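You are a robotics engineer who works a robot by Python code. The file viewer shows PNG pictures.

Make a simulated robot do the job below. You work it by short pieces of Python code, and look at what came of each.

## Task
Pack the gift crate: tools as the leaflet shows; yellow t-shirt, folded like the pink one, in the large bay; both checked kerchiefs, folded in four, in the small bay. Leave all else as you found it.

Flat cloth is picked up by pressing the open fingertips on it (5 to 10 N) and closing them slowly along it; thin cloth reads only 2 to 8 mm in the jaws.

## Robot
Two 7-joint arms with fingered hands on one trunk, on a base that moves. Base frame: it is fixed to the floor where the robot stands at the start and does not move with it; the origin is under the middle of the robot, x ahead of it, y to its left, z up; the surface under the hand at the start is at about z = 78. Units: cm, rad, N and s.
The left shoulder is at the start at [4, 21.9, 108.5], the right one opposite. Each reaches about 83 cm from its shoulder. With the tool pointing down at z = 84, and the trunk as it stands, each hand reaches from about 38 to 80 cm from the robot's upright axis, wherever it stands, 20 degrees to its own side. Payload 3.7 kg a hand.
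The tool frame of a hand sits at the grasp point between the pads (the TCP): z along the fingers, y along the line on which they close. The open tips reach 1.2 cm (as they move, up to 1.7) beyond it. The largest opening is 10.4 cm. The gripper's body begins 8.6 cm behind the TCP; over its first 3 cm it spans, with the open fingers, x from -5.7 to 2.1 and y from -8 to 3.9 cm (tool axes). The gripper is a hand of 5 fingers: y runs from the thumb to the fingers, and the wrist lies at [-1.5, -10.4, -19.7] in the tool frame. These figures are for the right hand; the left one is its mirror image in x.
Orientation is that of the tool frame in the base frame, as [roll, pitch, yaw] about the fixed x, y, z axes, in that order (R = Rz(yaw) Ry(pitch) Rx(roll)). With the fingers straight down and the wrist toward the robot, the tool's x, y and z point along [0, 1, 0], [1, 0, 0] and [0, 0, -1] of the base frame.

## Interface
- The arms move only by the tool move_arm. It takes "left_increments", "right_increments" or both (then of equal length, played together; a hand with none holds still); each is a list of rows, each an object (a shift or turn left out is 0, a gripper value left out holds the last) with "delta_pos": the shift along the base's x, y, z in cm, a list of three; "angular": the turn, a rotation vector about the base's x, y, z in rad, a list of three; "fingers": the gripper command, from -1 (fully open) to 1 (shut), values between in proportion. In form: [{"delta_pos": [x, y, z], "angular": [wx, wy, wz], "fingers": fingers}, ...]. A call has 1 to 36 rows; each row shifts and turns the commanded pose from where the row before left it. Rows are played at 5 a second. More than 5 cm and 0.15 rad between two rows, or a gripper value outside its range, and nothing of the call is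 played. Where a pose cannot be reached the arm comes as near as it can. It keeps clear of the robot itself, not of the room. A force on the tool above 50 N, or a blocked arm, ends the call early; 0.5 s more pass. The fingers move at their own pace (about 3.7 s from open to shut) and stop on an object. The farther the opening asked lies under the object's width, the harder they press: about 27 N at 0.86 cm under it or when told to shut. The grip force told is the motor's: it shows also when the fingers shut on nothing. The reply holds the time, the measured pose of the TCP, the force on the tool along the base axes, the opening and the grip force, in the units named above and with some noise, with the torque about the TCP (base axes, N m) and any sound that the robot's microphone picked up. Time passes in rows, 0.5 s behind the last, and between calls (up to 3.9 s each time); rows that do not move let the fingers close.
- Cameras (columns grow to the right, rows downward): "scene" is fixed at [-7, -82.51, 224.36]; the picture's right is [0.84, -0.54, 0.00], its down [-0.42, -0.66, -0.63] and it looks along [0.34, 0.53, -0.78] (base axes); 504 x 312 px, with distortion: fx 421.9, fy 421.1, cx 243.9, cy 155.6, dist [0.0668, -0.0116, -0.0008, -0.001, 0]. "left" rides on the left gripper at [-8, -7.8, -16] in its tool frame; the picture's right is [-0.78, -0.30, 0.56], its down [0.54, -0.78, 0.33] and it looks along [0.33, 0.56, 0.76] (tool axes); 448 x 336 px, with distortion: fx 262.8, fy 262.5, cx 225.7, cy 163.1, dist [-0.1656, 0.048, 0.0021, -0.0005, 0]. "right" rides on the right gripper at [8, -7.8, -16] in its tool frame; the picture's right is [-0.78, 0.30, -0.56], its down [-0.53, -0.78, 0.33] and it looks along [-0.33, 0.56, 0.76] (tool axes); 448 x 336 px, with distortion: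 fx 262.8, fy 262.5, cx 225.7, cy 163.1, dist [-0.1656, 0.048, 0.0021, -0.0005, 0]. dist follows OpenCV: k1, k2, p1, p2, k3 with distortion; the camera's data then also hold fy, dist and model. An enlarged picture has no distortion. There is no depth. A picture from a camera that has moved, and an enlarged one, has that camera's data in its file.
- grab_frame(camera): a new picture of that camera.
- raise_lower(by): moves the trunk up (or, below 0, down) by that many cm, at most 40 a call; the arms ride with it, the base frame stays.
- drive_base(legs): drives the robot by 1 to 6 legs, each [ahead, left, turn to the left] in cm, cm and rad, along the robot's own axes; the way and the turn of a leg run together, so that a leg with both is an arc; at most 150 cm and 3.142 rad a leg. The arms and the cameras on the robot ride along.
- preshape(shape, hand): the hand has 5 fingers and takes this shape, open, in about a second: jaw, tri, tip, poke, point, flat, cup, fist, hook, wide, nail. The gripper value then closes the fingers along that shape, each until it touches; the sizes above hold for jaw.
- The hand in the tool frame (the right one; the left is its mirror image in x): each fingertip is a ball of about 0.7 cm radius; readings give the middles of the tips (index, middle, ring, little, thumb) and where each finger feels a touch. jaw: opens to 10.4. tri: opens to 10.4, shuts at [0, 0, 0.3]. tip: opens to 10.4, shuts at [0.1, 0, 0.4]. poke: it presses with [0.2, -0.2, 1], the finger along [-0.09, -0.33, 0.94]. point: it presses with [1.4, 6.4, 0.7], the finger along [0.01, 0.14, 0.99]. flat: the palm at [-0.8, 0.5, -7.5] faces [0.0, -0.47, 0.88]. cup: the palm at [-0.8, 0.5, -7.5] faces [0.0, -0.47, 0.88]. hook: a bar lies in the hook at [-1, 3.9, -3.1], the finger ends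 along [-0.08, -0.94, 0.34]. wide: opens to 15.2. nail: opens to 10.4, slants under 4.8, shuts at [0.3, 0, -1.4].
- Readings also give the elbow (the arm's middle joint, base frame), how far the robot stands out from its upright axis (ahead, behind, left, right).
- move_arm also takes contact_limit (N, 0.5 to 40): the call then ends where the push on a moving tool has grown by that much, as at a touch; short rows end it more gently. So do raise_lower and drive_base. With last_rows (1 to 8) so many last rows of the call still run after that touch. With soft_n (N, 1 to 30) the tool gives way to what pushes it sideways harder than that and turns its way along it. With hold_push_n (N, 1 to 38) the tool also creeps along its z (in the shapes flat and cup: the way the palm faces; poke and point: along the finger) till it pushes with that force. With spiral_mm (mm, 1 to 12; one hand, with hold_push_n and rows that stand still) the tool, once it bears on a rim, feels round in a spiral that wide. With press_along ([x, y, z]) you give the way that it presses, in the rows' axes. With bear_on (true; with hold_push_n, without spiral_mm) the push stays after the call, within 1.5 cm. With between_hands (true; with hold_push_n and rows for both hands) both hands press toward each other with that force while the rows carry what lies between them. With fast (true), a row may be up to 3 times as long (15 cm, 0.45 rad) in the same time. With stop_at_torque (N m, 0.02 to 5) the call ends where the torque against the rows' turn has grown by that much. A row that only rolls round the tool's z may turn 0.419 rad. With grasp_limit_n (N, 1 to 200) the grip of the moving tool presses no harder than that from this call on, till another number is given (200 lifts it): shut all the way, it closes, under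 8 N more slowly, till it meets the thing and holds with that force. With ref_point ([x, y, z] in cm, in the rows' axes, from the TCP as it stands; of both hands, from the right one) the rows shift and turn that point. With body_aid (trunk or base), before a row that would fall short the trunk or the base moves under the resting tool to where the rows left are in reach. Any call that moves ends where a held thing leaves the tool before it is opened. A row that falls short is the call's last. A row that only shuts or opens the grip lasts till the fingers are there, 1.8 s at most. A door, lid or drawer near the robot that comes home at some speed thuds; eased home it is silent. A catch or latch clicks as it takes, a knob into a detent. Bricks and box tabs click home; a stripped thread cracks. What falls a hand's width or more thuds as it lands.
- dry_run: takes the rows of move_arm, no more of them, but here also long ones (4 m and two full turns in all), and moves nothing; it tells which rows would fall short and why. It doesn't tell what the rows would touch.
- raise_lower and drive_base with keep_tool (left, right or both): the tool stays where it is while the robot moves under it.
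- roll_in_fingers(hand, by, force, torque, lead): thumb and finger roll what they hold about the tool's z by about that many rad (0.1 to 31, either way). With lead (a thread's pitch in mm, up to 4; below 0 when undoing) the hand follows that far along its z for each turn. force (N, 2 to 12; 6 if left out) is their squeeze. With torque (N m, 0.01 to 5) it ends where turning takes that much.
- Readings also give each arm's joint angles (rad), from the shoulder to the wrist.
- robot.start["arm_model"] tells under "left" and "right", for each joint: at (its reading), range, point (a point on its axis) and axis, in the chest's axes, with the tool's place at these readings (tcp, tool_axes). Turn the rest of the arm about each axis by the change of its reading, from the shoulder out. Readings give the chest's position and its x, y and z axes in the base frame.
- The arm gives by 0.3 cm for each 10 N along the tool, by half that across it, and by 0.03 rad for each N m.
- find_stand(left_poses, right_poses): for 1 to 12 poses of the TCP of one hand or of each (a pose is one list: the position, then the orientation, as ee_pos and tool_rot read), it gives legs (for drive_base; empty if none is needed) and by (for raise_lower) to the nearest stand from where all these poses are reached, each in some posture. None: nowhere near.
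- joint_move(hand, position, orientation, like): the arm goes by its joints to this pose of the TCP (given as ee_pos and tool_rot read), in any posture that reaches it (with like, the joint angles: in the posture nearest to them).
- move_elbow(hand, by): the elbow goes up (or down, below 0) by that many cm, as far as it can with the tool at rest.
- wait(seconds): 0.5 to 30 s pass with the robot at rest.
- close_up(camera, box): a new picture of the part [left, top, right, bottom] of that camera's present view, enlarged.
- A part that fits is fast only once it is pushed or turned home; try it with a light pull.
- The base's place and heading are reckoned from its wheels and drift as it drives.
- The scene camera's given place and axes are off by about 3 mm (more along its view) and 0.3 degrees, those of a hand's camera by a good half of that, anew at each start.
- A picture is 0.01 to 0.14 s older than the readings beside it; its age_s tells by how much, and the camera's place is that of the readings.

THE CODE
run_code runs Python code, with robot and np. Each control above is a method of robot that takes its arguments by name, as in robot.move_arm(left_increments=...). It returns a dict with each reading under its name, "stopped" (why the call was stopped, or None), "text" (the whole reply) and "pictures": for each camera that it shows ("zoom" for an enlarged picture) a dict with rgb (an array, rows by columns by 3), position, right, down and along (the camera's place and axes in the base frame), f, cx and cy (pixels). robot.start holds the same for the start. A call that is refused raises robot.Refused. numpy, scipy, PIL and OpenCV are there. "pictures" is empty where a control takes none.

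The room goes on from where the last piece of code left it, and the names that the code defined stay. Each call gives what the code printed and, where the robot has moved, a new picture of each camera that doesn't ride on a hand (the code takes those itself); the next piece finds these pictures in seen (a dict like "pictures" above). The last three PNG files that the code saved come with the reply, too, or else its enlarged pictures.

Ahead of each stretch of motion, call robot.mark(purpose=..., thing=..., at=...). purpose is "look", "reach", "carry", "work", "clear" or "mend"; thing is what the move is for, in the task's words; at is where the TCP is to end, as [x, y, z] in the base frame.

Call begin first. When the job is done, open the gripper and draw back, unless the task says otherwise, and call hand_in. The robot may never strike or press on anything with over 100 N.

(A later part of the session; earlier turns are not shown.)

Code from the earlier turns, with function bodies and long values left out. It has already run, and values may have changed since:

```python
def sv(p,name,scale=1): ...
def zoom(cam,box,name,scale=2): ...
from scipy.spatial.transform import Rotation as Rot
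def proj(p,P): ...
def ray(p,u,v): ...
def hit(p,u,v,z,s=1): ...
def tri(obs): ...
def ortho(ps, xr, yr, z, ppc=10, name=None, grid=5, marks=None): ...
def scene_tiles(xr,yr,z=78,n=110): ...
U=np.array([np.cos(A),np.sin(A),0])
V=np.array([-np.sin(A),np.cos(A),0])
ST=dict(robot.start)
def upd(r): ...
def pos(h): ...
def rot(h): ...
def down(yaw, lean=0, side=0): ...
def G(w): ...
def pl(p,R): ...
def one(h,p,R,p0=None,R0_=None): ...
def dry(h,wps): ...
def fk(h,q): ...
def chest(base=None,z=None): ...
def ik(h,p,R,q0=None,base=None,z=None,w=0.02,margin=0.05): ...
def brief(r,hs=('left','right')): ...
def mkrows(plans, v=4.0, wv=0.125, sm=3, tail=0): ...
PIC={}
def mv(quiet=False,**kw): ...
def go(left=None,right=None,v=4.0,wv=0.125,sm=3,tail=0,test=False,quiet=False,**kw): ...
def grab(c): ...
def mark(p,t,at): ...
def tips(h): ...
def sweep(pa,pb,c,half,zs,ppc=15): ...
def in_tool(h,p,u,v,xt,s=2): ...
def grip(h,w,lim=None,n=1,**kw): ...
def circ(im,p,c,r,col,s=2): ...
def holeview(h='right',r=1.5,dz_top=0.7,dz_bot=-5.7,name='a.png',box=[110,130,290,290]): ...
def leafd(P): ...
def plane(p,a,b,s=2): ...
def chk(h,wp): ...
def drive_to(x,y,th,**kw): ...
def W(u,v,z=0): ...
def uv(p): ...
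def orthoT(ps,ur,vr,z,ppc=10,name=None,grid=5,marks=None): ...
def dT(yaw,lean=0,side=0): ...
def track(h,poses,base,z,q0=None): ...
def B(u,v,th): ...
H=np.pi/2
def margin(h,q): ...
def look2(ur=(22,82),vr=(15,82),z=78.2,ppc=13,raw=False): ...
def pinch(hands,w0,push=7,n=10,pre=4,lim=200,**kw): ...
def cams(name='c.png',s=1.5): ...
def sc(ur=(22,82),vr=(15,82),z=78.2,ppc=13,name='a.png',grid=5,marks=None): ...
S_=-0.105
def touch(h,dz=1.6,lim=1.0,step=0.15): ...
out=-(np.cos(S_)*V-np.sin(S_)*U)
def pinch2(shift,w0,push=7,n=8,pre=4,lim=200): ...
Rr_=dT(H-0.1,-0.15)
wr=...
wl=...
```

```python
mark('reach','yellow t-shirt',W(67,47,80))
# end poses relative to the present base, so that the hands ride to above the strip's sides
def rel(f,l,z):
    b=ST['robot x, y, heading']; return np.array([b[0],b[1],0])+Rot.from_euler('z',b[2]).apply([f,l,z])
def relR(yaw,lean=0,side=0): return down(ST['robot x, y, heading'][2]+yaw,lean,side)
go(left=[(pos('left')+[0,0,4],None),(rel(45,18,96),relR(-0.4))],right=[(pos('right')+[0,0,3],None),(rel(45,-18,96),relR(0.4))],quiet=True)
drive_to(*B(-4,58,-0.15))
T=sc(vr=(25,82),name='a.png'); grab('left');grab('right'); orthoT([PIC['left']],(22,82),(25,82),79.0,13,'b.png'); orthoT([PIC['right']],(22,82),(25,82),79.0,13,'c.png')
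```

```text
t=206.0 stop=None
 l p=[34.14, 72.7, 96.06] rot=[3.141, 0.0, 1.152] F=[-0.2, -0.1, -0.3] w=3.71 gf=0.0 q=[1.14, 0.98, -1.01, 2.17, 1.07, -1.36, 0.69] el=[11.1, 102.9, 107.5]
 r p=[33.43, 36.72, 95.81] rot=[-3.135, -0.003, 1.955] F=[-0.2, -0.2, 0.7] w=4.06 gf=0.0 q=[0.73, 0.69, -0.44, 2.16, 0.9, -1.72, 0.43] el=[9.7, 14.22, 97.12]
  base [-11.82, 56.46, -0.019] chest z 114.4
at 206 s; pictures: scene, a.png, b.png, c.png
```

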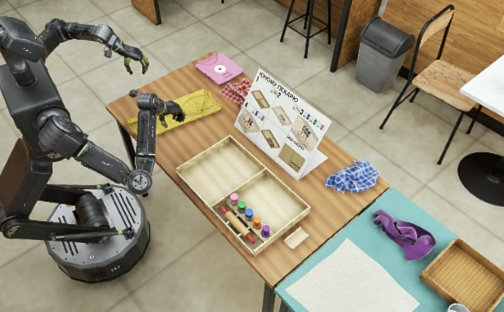

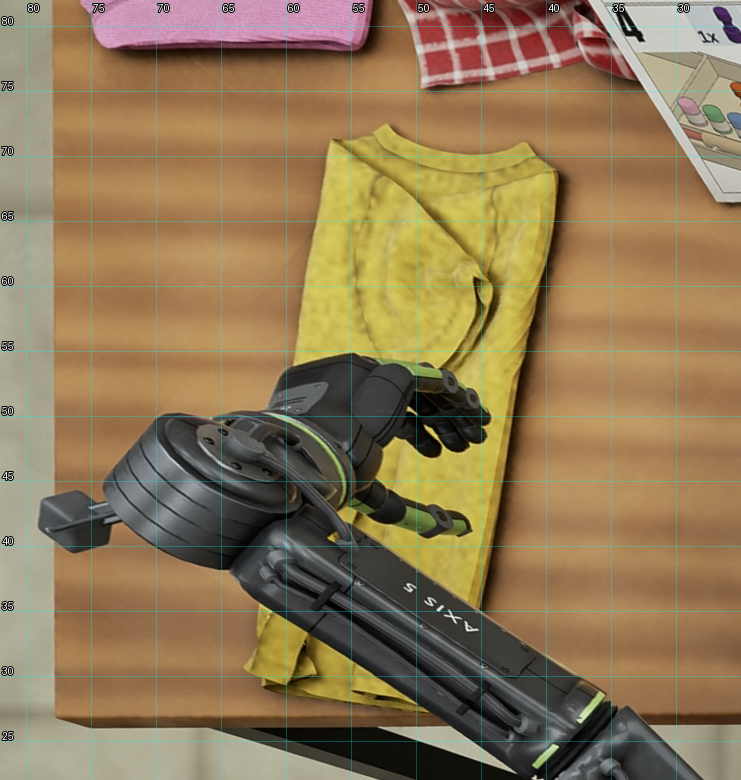

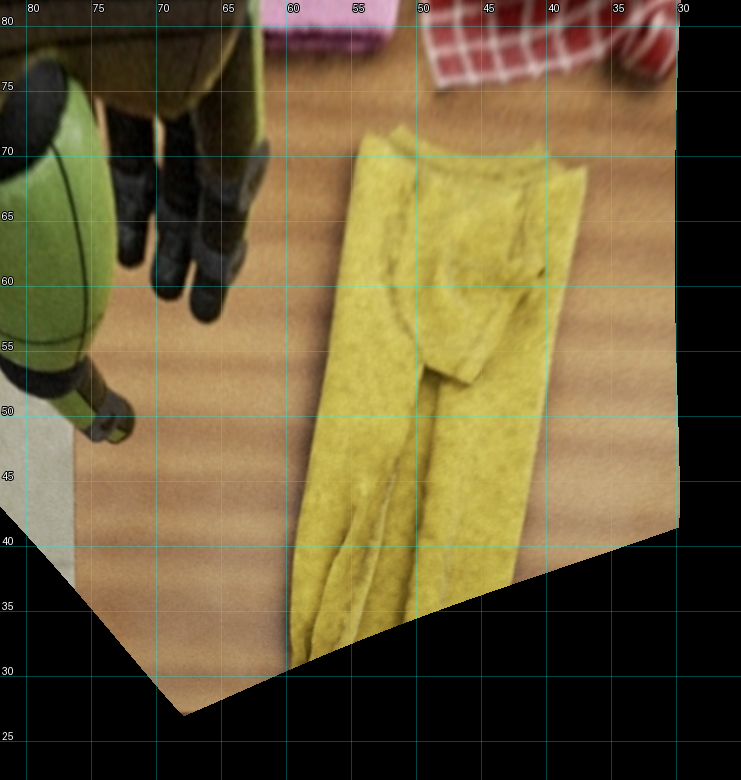

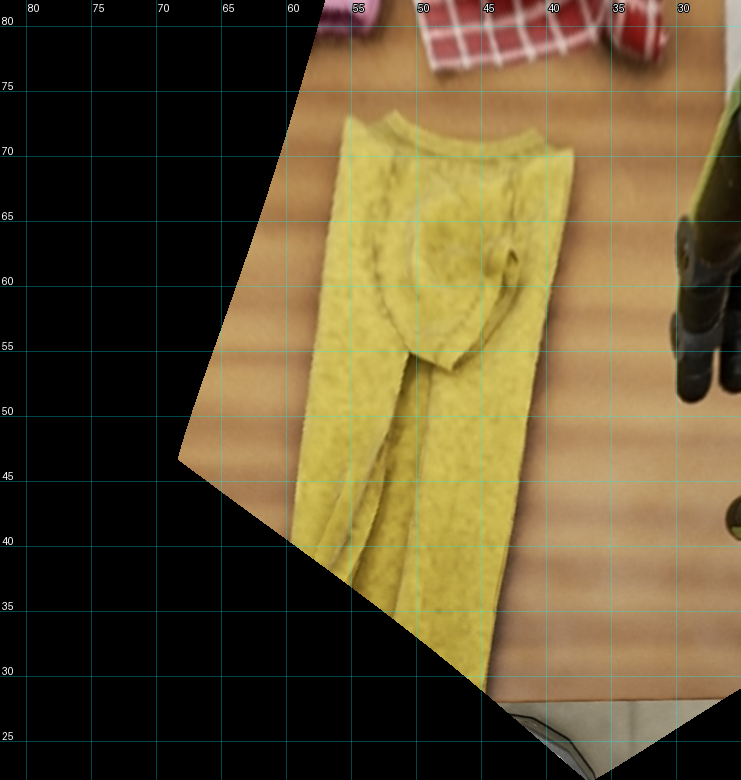

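```python
S_=-0.14; ax=np.cos(S_)*U+np.sin(S_)*V; lt=-np.sin(S_)*U+np.cos(S_)*V
RL=dT(S_-0.28,0.055,-0.2); RR=dT(S_+0.28,0.055,0.2)
gL=W(67.7,51.7);gR=W(67.3,41.1)
wl=[(gL+W(-2,1.5,90),RL,4.6),(gL+[0,0,84.5],RL)]; wr=[(gR+W(-2,-1.5,90),RR,4.6),(gR+[0,0,84.5],RR)]
EL=dT(S_-0.28,0.25,-0.2); ER=dT(S_+0.28,0.25,0.2)
go(left=wl+[(gL+[0,0,79.8],RL),(gL-17*ax+[0,0,95],RL),(gL-35*ax+[0,0,82],EL)],right=wr+[(gR+[0,0,79.8],RR),(gR-17*ax+[0,0,95],RR),(gR-35*ax+[0,0,82],ER)],test=True)
```

```text
24 rows: every row is in reach
left fingertips at the last pose, as now bent (base frame): [[27.5, 59.3, 82.4], [28.1, 60.8, 82.1], [28.5, 62.5, 82.1], [28.9, 64.1, 83.1], [22.5, 61.4, 81.0]]
right fingertips at the last pose, as now bent (base frame): [[28.5, 51.5, 82.5], [29.0, 49.9, 82.2], [29.5, 48.2, 82.2], [29.9, 46.6, 83.1], [23.5, 49.5, 81.1]]
at 206 s; pictures: scene
```

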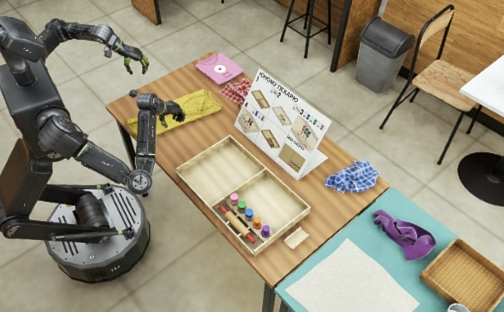

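```python
go(left=wl,right=wr)
grab('left');grab('right'); orthoT([PIC['left']],(52,80),(30,62),79.3,24,'a.png',grid=2,marks=[uv(t) for t in tips('left')]); orthoT([PIC['right']],(52,80),(30,62),79.3,24,'b.png',grid=2,marks=[uv(t) for t in tips('right')]); zoom('scene',[120,40,250,140],'c.png');
```

```text
t=209.3 stop=None
 l p=[60.14, 60.48, 84.52] rot=[3.081, 0.2, 1.276] F=[-0.4, 0.3, -0.7] w=4.62 gf=0.0 q=[1.22, 0.13, -1.04, 0.65, 1.06, -0.83, 0.19] el=[22.99, 79.8, 104.59]
 r p=[61.3, 50.0, 84.47] rot=[3.086, -0.195, 1.858] F=[-0.2, 0.2, 0.4] w=4.62 gf=0.3 q=[1.25, -0.06, -0.56, 0.32, 0.78, -0.84, -0.11] el=[22.59, 36.61, 106.19]
  left joints allow a turn about the tool's z of: [0.175, -0.873] | right joints allow a turn about the tool's z of: [0.524, 0.0]
  base [-11.83, 56.48, -0.019] chest z 114.4
at 209 s; pictures: scene, a.png, b.png, c.png
```

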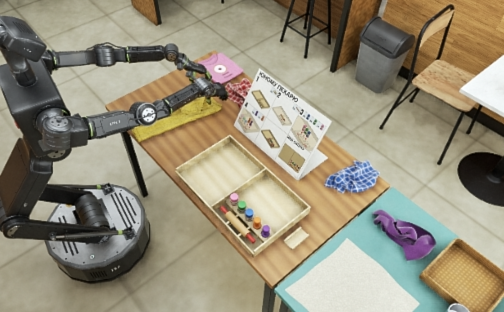

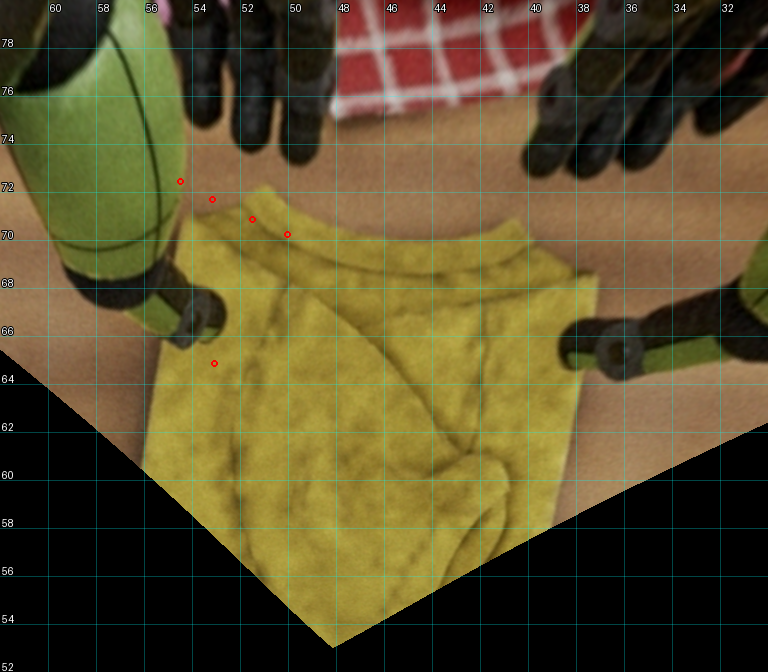

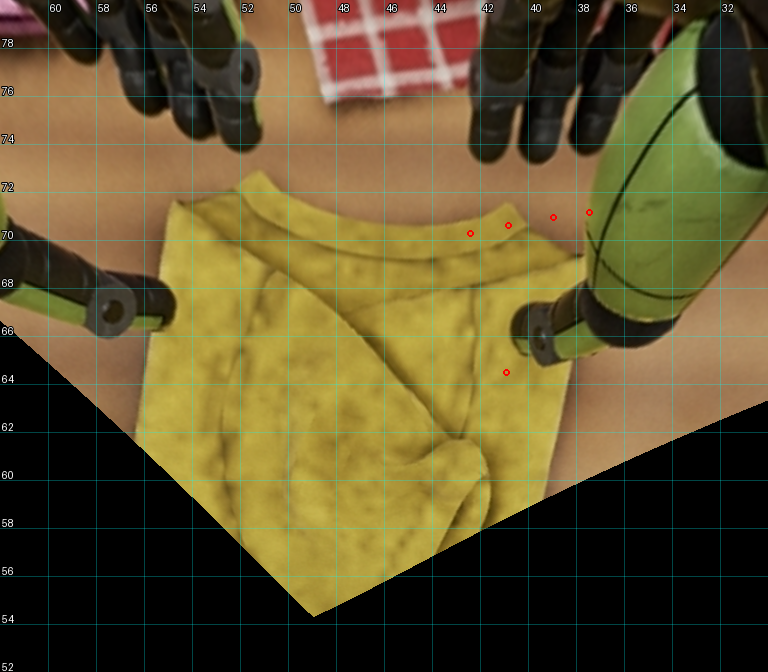

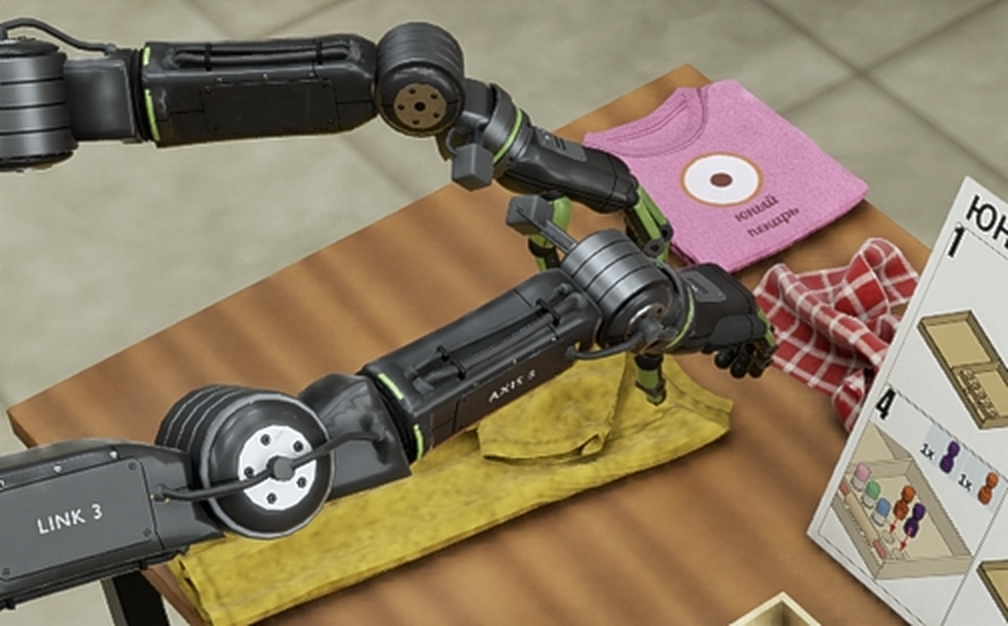

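```python
RL=dT(S_-0.28,0.0,-0.2); RR=dT(S_+0.28,0.0,0.2)
gL=W(67.3,51.0);gR=W(66.9,41.2)
go(left=[(gL+[0,0,80.5],RL,None,2)],right=[(gR+[0,0,80.5],RR,None,2)],sm=2,quiet=True)
pinch2({'left':-ax*0.7,'right':-ax*0.7},4.6,lim=14,n=10)
print(ST['left_fingertips'],ST['right_fingertips'])
zoom('left',[140,110,400,320],'a.png');zoom('right',[50,110,310,320],'b.png'); T=sc(vr=(25,82),name='c.png')
```

```text
t=211.3 stop=None
 l p=[59.94, 59.82, 81.59] rot=[3.115, 0.199, 1.281] F=[-0.6, 0.5, -0.6] w=4.62 gf=0.0 q=[1.21, 0.06, -1.02, 0.5, 1.08, -0.8, 0.1] el=[22.9, 77.41, 104.28]
 r p=[60.82, 50.12, 82.43] rot=[3.106, -0.201, 1.854] F=[-0.3, 0.3, 0.5] w=4.62 gf=0.1 q=[1.29, -0.11, -0.53, 0.14, 0.82, -0.77, -0.21] el=[22.8, 38.11, 107.6]
  right hand out of reach, approached as far as the arm can: row 3 (row 3: the arm is stretched; short by 0.0 cm and 0.0 rad) | left joints allow a turn about the tool's z of: [0.0, -0.698] | right joints allow a turn about the tool's z of: [0.0, 0.0]
  base [-11.82, 56.48, -0.019] chest z 114.4
left [67.45 51.21 81.59] tips z [81.41 81.05 81.06 82.16 81.25]
right [67.01 41.48 82.43] tips z [82.23 81.93 81.99 82.91 82.  ]
[[-0.59, 2.99, 0.38], [1.05, 2.98, 0.42], [2.86, 3.05, 0.05], [4.15, 3.24, -1.33], [0.02, -3.14, 0.26]] [[0.62, 2.93, 0.44], [-1.03, 2.99, 0.41], [-2.86, 3.07, -0.02], [-4.16, 3.12, -1.23], [-0.04, -3.05, 0.32]]
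at 211 s; pictures: scene, a.png, b.png, c.png
```

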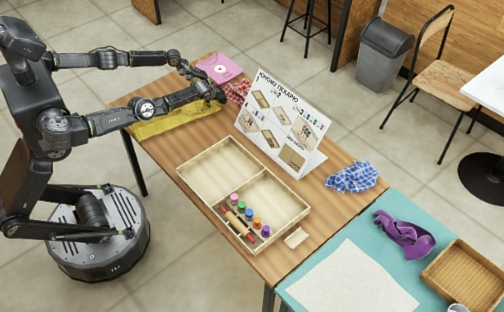

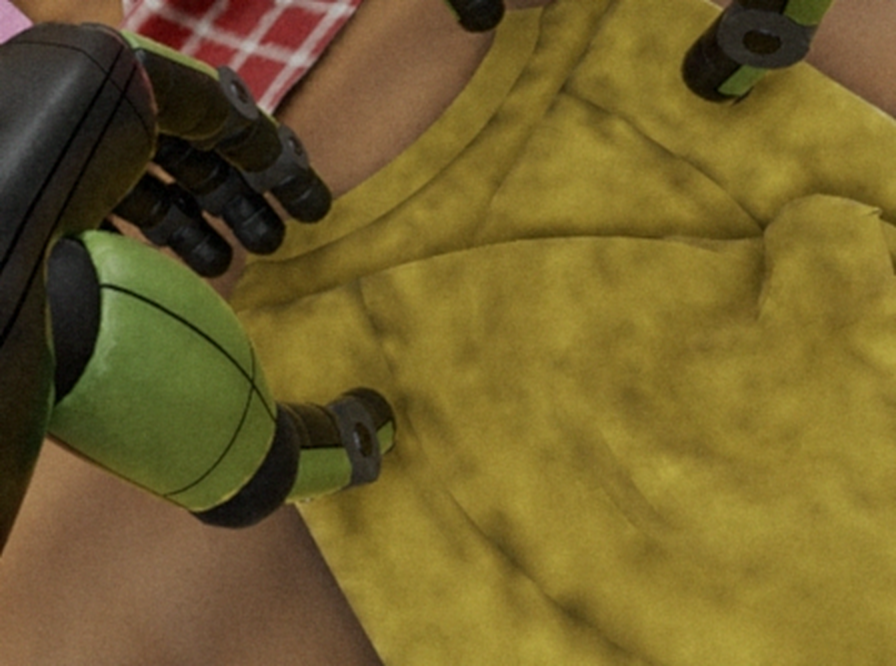

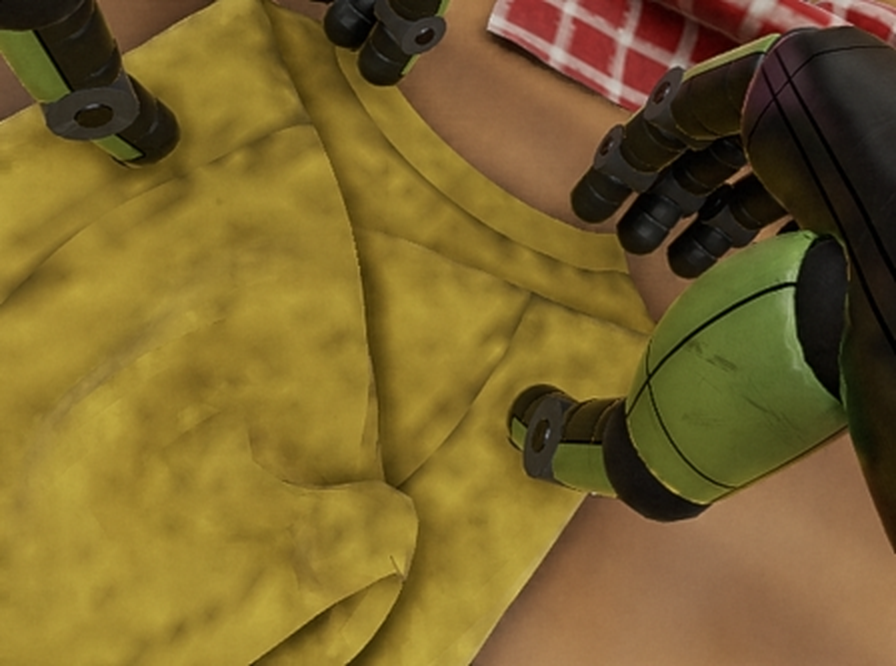

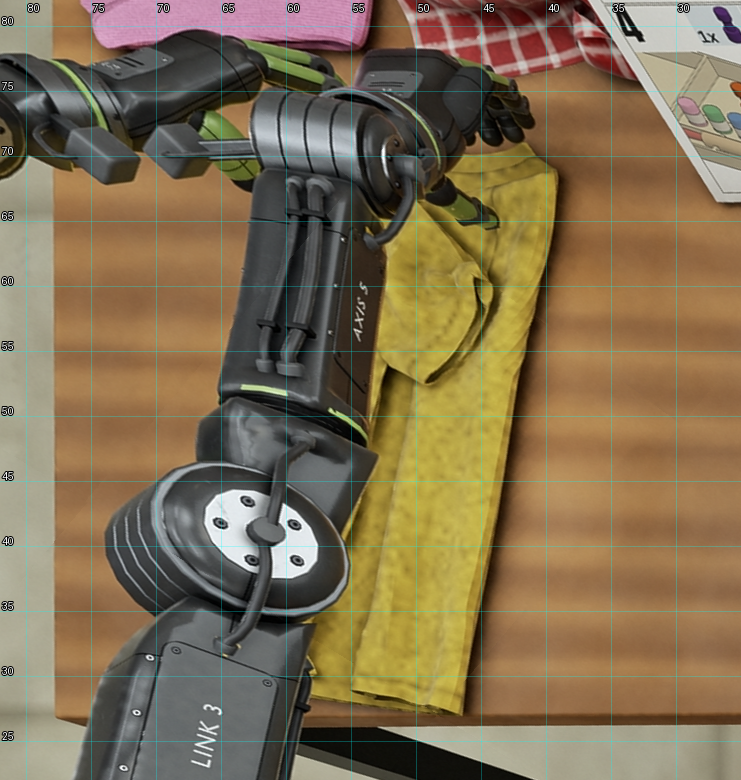

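```python
brief(upd(robot.drive_base(legs=[[2.2,-1.0,0]],keep_tool='both')))
RL=dT(S_-0.28,0.02,-0.2); RR=dT(S_+0.28,0.02,0.2)
r=go(left=[(gL+[0,0,80.5],RL,None,1)],right=[(gR+[0,0,80.5],RR,None,1)],sm=1)
if 'out of reach' not in r['text']:
    pinch2({'left':-ax*0.7,'right':-ax*0.7},4.6,lim=14,n=10)
print(ST['left_fingertips'],ST['right_fingertips'])
zoom('left',[140,110,400,320],'a.png');zoom('right',[50,110,310,320],'b.png'); T=sc(vr=(25,82),name='c.png')
```

```text
t=213.0 stop=None
 l p=[59.93, 59.84, 81.56] rot=[3.115, 0.199, 1.281] F=[-0.6, 0.7, -0.9] w=4.62 gf=0.1 q=[1.2, 0.08, -1.03, 0.55, 1.07, -0.81, 0.14] el=[23.09, 78.0, 103.91]
 r p=[60.91, 50.11, 82.44] rot=[3.108, -0.201, 1.853] F=[-0.3, 0.2, 0.6] w=4.62 gf=0.0 q=[1.35, -0.15, -0.6, 0.0, 0.94, -0.73, -0.28] el=[23.21, 39.1, 109.2]
  cut short: leg 1
  base [-11.56, 55.9, -0.016] chest z 114.3
t=214.0 stop=None
 l p=[59.79, 59.58, 80.5] rot=[3.118, 0.199, 1.282] F=[-0.5, 0.4, -0.8] w=4.62 gf=0.1 q=[1.19, 0.06, -1.03, 0.51, 1.07, -0.78, 0.11] el=[23.0, 77.3, 103.58]
 r p=[60.65, 49.96, 81.42] rot=[3.115, -0.196, 1.852] F=[-0.2, 0.2, 0.4] w=4.62 gf=0.1 q=[1.25, -0.08, -0.7, 0.24, 0.92, -0.78, -0.13] el=[22.8, 37.01, 105.89]
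  right hand out of reach, approached as far as the arm can: row 2 (row 2: the arm is stretched; short by 0.9 cm and 0.0 rad) | left joints allow a turn about the tool's z of: [0.0, -0.698] | right joints allow a turn about the tool's z of: [0.524, 0.0]
  base [-11.56, 55.9, -0.016] chest z 114.3
[[-0.59, 2.99, 0.38], [1.05, 2.98, 0.42], [2.86, 3.05, 0.05], [4.15, 3.24, -1.33], [0.02, -3.14, 0.26]] [[0.62, 2.93, 0.44], [-1.03, 2.99, 0.41], [-2.86, 3.07, -0.02], [-4.16, 3.12, -1.23], [-0.04, -3.05, 0.32]]
at 214 s; pictures: scene, a.png, b.png, c.png
```

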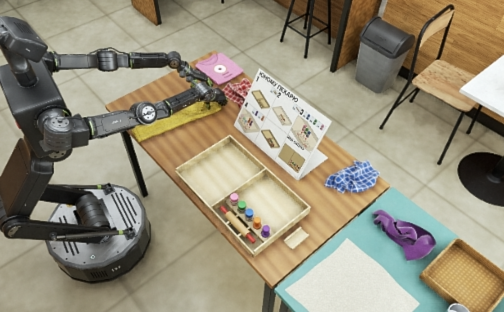

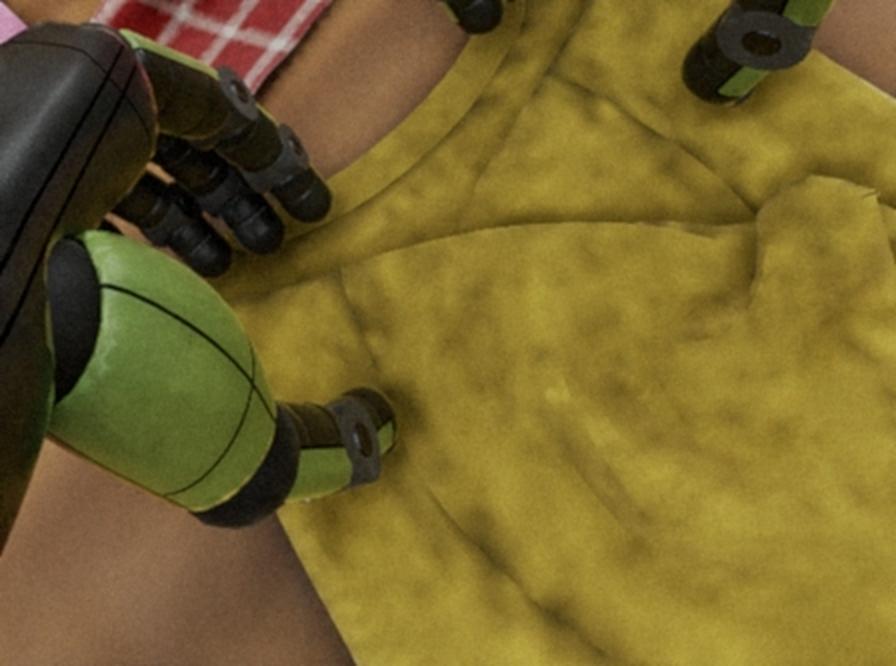

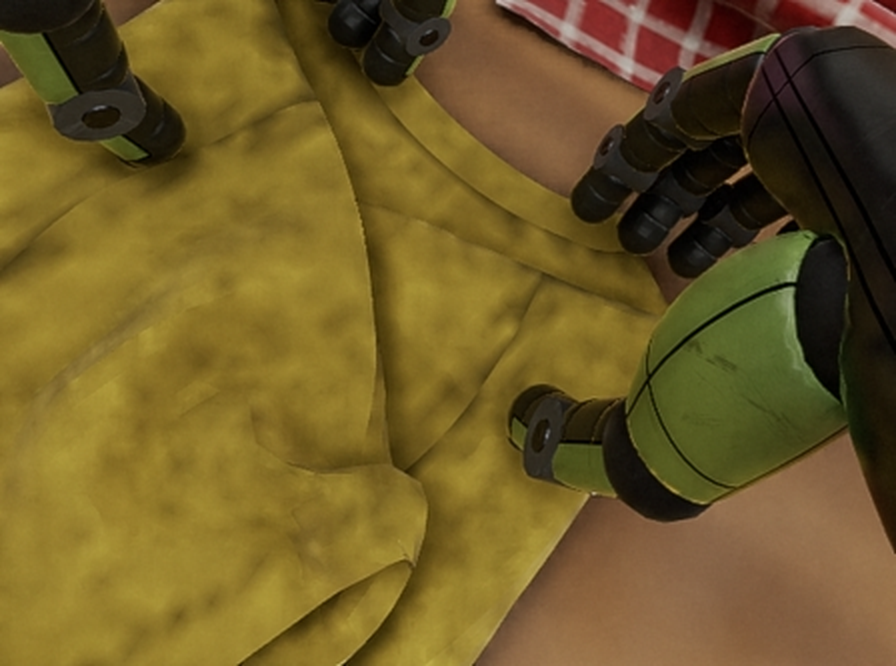

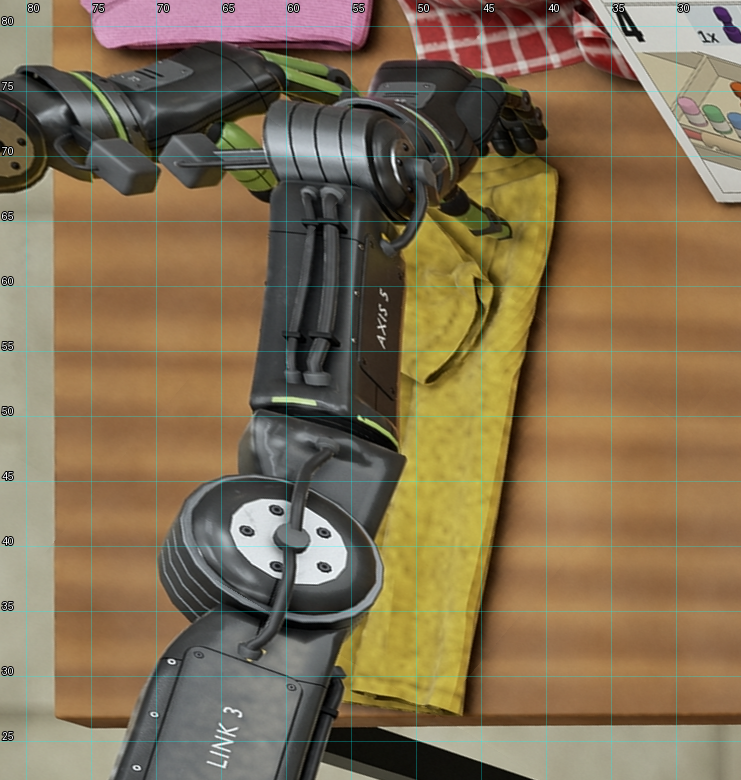

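```python
mark('mend','yellow t-shirt',gR+[0,0,80])
go(left=[(gL-2.6*ax+[0,0,81.6],RL,None,1.5)],right=[(gR-2.6*ax+[0,0,81.8],RR,None,1.5)],sm=1,quiet=True)
brief(upd(robot.drive_base(legs=[[2.6,0,0]])))
r=go(left=[(gL+[0,0,80.5],RL,None,1)],right=[(gR+[0,0,80.5],RR,None,1)],sm=1)
if 'out of reach' not in r['text']:
    mark('work','yellow t-shirt',gR+[0,0,80])
    pinch2({'left':-ax*0.7,'right':-ax*0.7},4.6,lim=14,n=10)
print(ST['left_fingertips'],ST['right_fingertips'])
zoom('left',[140,110,400,320],'a.png');zoom('right',[50,110,310,320],'b.png'); T=sc(vr=(25,82),name='c.png')
```

```text
t=217.0 stop=None
 l p=[59.82, 59.51, 81.67] rot=[3.124, 0.201, 1.283] F=[-0.6, 0.1, -0.8] w=4.62 gf=0.1 q=[1.14, 0.19, -1.06, 0.83, 0.98, -0.88, 0.33] el=[24.68, 81.51, 101.99]
 r p=[60.48, 49.88, 81.95] rot=[3.12, -0.202, 1.851] F=[-0.5, 0.4, 0.8] w=4.62 gf=0.1 q=[1.08, 0.09, -0.76, 0.74, 0.8, -0.95, 0.14] el=[23.49, 31.8, 100.7]
  base [-8.56, 56.06, -0.017] chest z 114.3
t=217.8 stop=None
 l p=[59.75, 59.65, 80.53] rot=[3.124, 0.201, 1.283] F=[-0.4, 0.2, -0.6] w=4.62 gf=0.0 q=[1.12, 0.18, -1.06, 0.8, 0.98, -0.85, 0.31] el=[24.6, 81.19, 101.61]
 r p=[60.71, 49.8, 80.5] rot=[3.122, -0.202, 1.851] F=[-0.6, 0.5, 0.7] w=4.62 gf=0.1 q=[1.08, 0.07, -0.75, 0.66, 0.82, -0.9, 0.1] el=[23.48, 32.59, 100.7]
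  left joints allow a turn about the tool's z of: [0.349, -1.047] | right joints allow a turn about the tool's z of: [0.873, -0.175]
  base [-8.56, 56.06, -0.017] chest z 114.3
t=222.9 stop=None
 l p=[59.2, 59.22, 79.83] rot=[3.111, 0.199, 1.279] F=[1.6, 0.8, 8.3] w=1.01 gf=13.9 q=[1.1, 0.19, -1.06, 0.83, 0.95, -0.83, 0.34] el=[24.2, 81.39, 100.91]
 r p=[60.08, 50.13, 80.15] rot=[3.109, -0.201, 1.855] F=[1.6, 0.5, 7.1] w=1.26 gf=14.3 q=[1.05, 0.08, -0.76, 0.72, 0.79, -0.9, 0.13] el=[23.1, 32.23, 99.89]
  right_touch: [-, -, [-3.17, 0.78, 0.79], -, -] | left joints allow a turn about the tool's z of: [0.524, -1.047] | right joints allow a turn about the tool's z of: [0.873, -0.349]
  base [-8.56, 56.06, -0.017] chest z 114.3
left [66.63 50.71 79.83] tips z [79.57 79.41 79.29 80.16 79.93]
right [66.28 41.59 80.15] tips z [80.06 79.7  79.71 80.53 80.23]
[[-0.62, 1.16, 0.43], [1.12, 1.12, 0.24], [2.74, 0.78, 0.02], [4.28, 1.06, -1.17], [-0.18, -0.29, -0.07]] [[0.62, 1.32, 0.26], [-1.09, 1.18, 0.28], [-2.81, 1.05, -0.09], [-4.27, 1.11, -1.22], [0.2, -0.33, -0.05]]
at 223 s; pictures: scene, a.png, b.png, c.png
```

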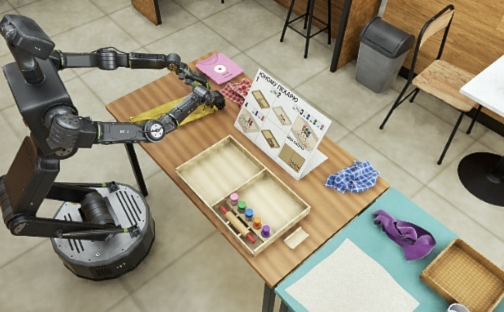

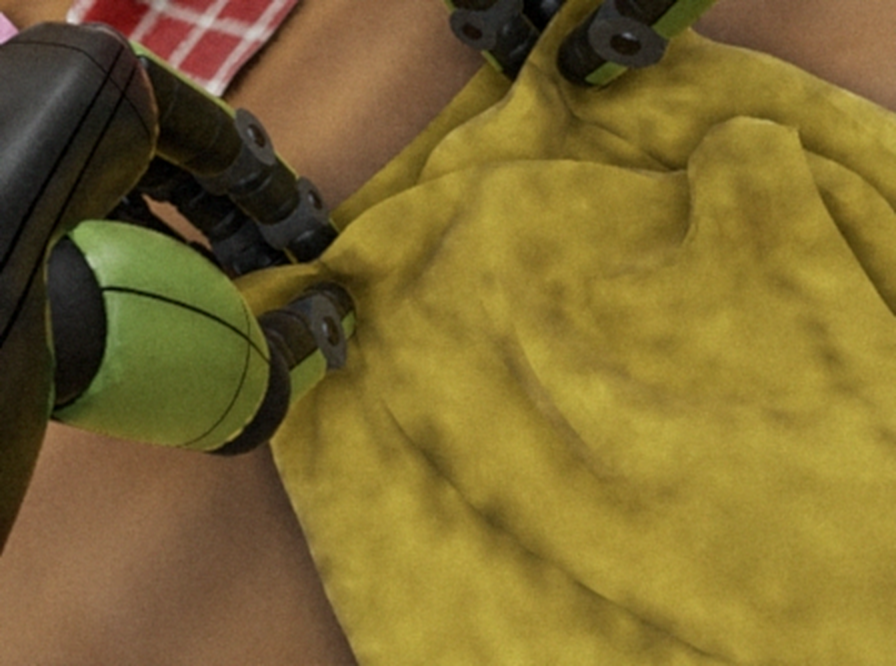

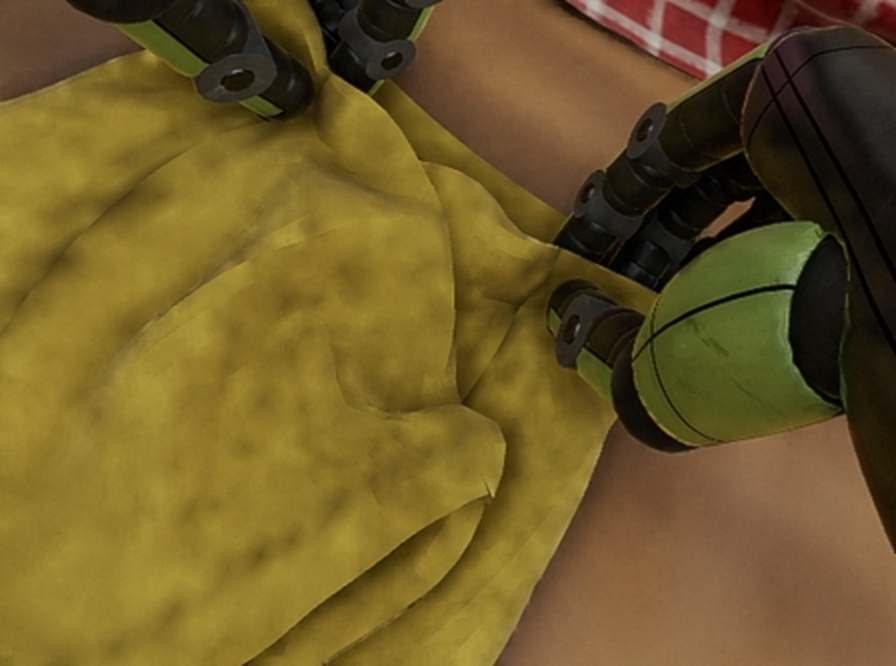

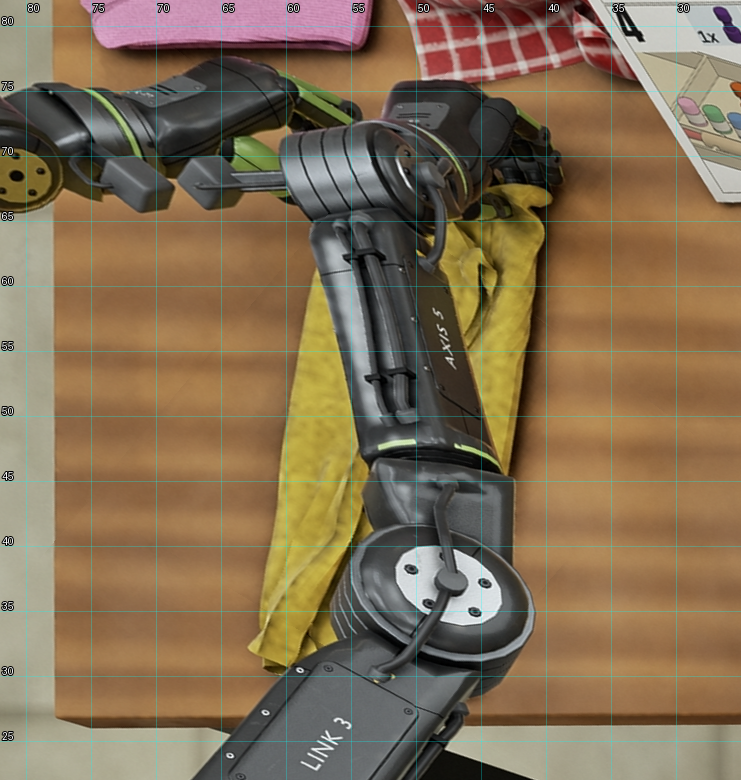

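```python
pL=pos('left').copy();pR=pos('right').copy();pL[2]=pR[2]=0
arc=[(1.5,84.5,0.03),(7.5,89.5,0.08),(16,91,0.15),(24,88.5,0.2),(29,84.8,0.25),(31.2,82.4,0.28)]
wl=[(pL-d*ax+[0,0,z],dT(S_-0.28,l,-0.2)) for d,z,l in arc]; wr=[(pR-d*ax+[0,0,z],dT(S_+0.28,l,0.2)) for d,z,l in arc]
go(left=wl,right=wr,v=2.6,test=True)
```

```text
18 rows: every row is in reach
left fingertips at the last pose, as now bent (base frame): [[28.7, 58.5, 81.8], [29.3, 60.1, 81.5], [29.4, 61.8, 81.4], [29.9, 63.5, 82.3], [27.5, 59.4, 81.7]]
right fingertips at the last pose, as now bent (base frame): [[29.8, 51.1, 81.9], [30.3, 49.5, 81.6], [30.6, 47.8, 81.5], [30.9, 46.1, 82.3], [28.4, 50.2, 81.7]]
at 223 s; pictures: scene
```

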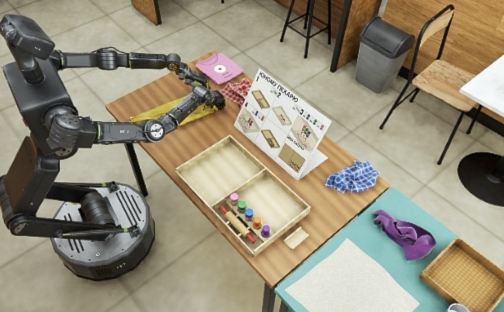

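```python
mark('work','yellow t-shirt',wr[-1][0])
go(left=wl,right=wr,v=2.6)
cams('a.png'); orthoT([PIC['right']],(22,62),(34,70),80,20,'b.png',grid=2); T=sc(ur=(22,62),vr=(34,70),z=80,ppc=20,name='c.png',grid=2)
```

```text
t=227.6 stop=None
 l p=[27.8, 59.57, 81.7] rot=[2.873, 0.196, 1.234] F=[-0.9, -0.4, 0.5] w=0.59 gf=14.3 q=[0.52, 0.74, -1.22, 2.36, -0.01, -1.21, 1.25] el=[8.98, 97.49, 93.39]
 r p=[28.79, 50.14, 81.78] rot=[2.871, -0.192, 1.896] F=[-0.2, 0.5, 0.4] w=0.56 gf=5.7 q=[0.23, 0.62, -0.85, 2.34, 0.08, -1.16, 0.88] el=[1.91, 16.48, 88.69]
  left joints allow a turn about the tool's z of: [1.396, -1.222] | right joints allow a turn about the tool's z of: [1.222, -5.411]
  base [-8.57, 56.06, -0.017] chest z 114.3
at 228 s; pictures: scene, a.png, b.png, c.png
```

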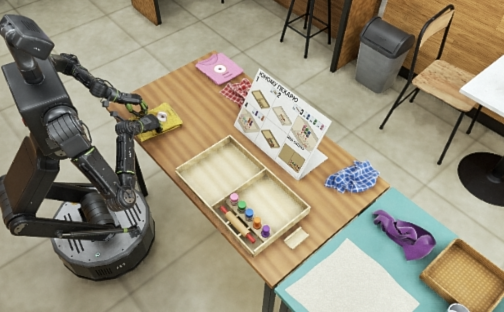

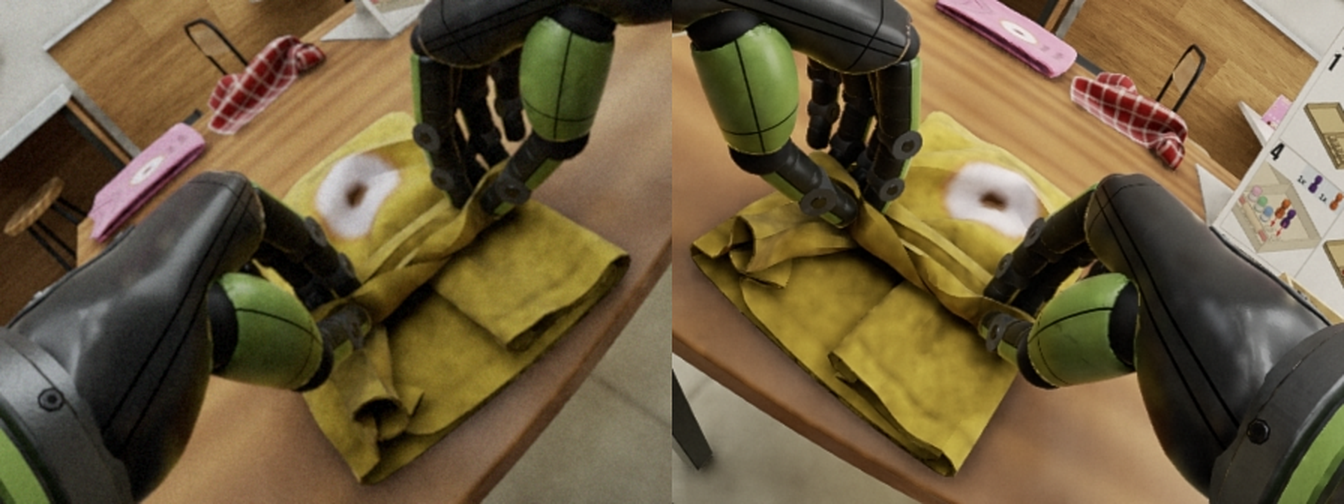

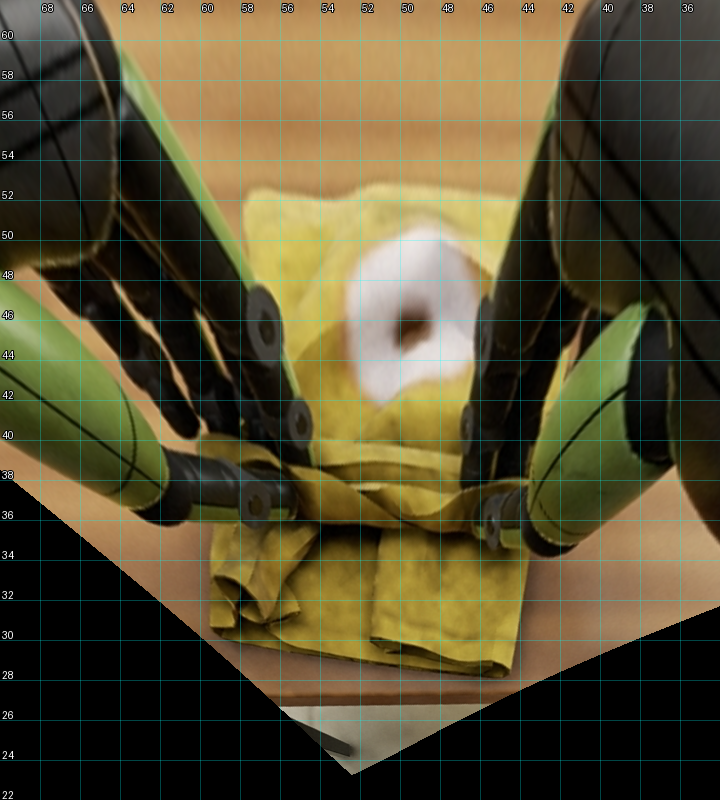

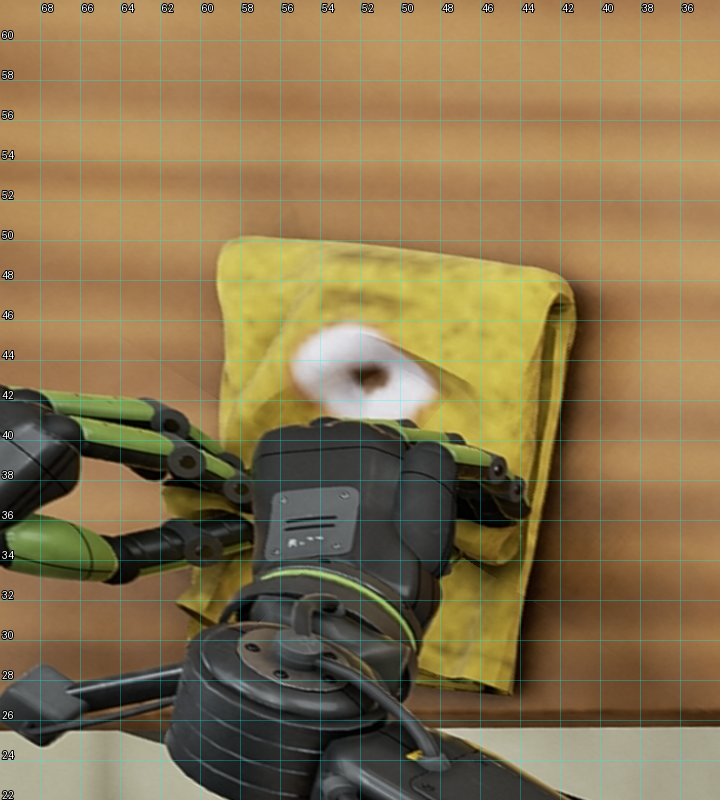

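```python
mv(left_increments=[{'delta_pos':[0,0,0.15],'fingers':G(3.0)}]*4,right_increments=[{'delta_pos':[0,0,0.15],'fingers':G(3.0)}]*4)
cams('a.png'); Yb=zoom('right',[0,50,300,320],'b.png'); Yc=zoom('scene',[125,92,195,148],'c.png')
print([uv(t) for t in tips('left')],[uv(t) for t in tips('right')])
```

```text
t=228.8 stop=None
 l p=[27.77, 59.55, 82.31] rot=[2.873, 0.196, 1.234] F=[-1.3, 0.1, 0.1] w=2.87 gf=0.1 q=[0.53, 0.74, -1.22, 2.38, 0.01, -1.22, 1.25] el=[9.19, 97.41, 93.5]
 r p=[28.77, 50.16, 82.3] rot=[2.871, -0.192, 1.896] F=[0.0, 0.0, -0.2] w=3.04 gf=0.1 q=[0.24, 0.62, -0.84, 2.35, 0.09, -1.18, 0.88] el=[2.2, 16.6, 88.7]
  left joints allow a turn about the tool's z of: [1.222, -1.222] | right joints allow a turn about the tool's z of: [1.222, -5.411]
  base [-8.57, 56.06, -0.017] chest z 114.3
[array([37.25, 53.72, 82.54]), array([38.03, 55.24, 82.37]), array([38.73, 56.87, 82.33]), array([39.37, 58.38, 83.28]), array([33.53, 56.09, 81.49])] [array([37.32, 46.77, 82.57]), array([37.64, 45.13, 82.28]), array([37.94, 43.43, 82.39]), array([38.24, 41.82, 83.3 ]), array([33.1 , 45.61, 81.43])]
at 229 s; pictures: scene, a.png, b.png, c.png
```

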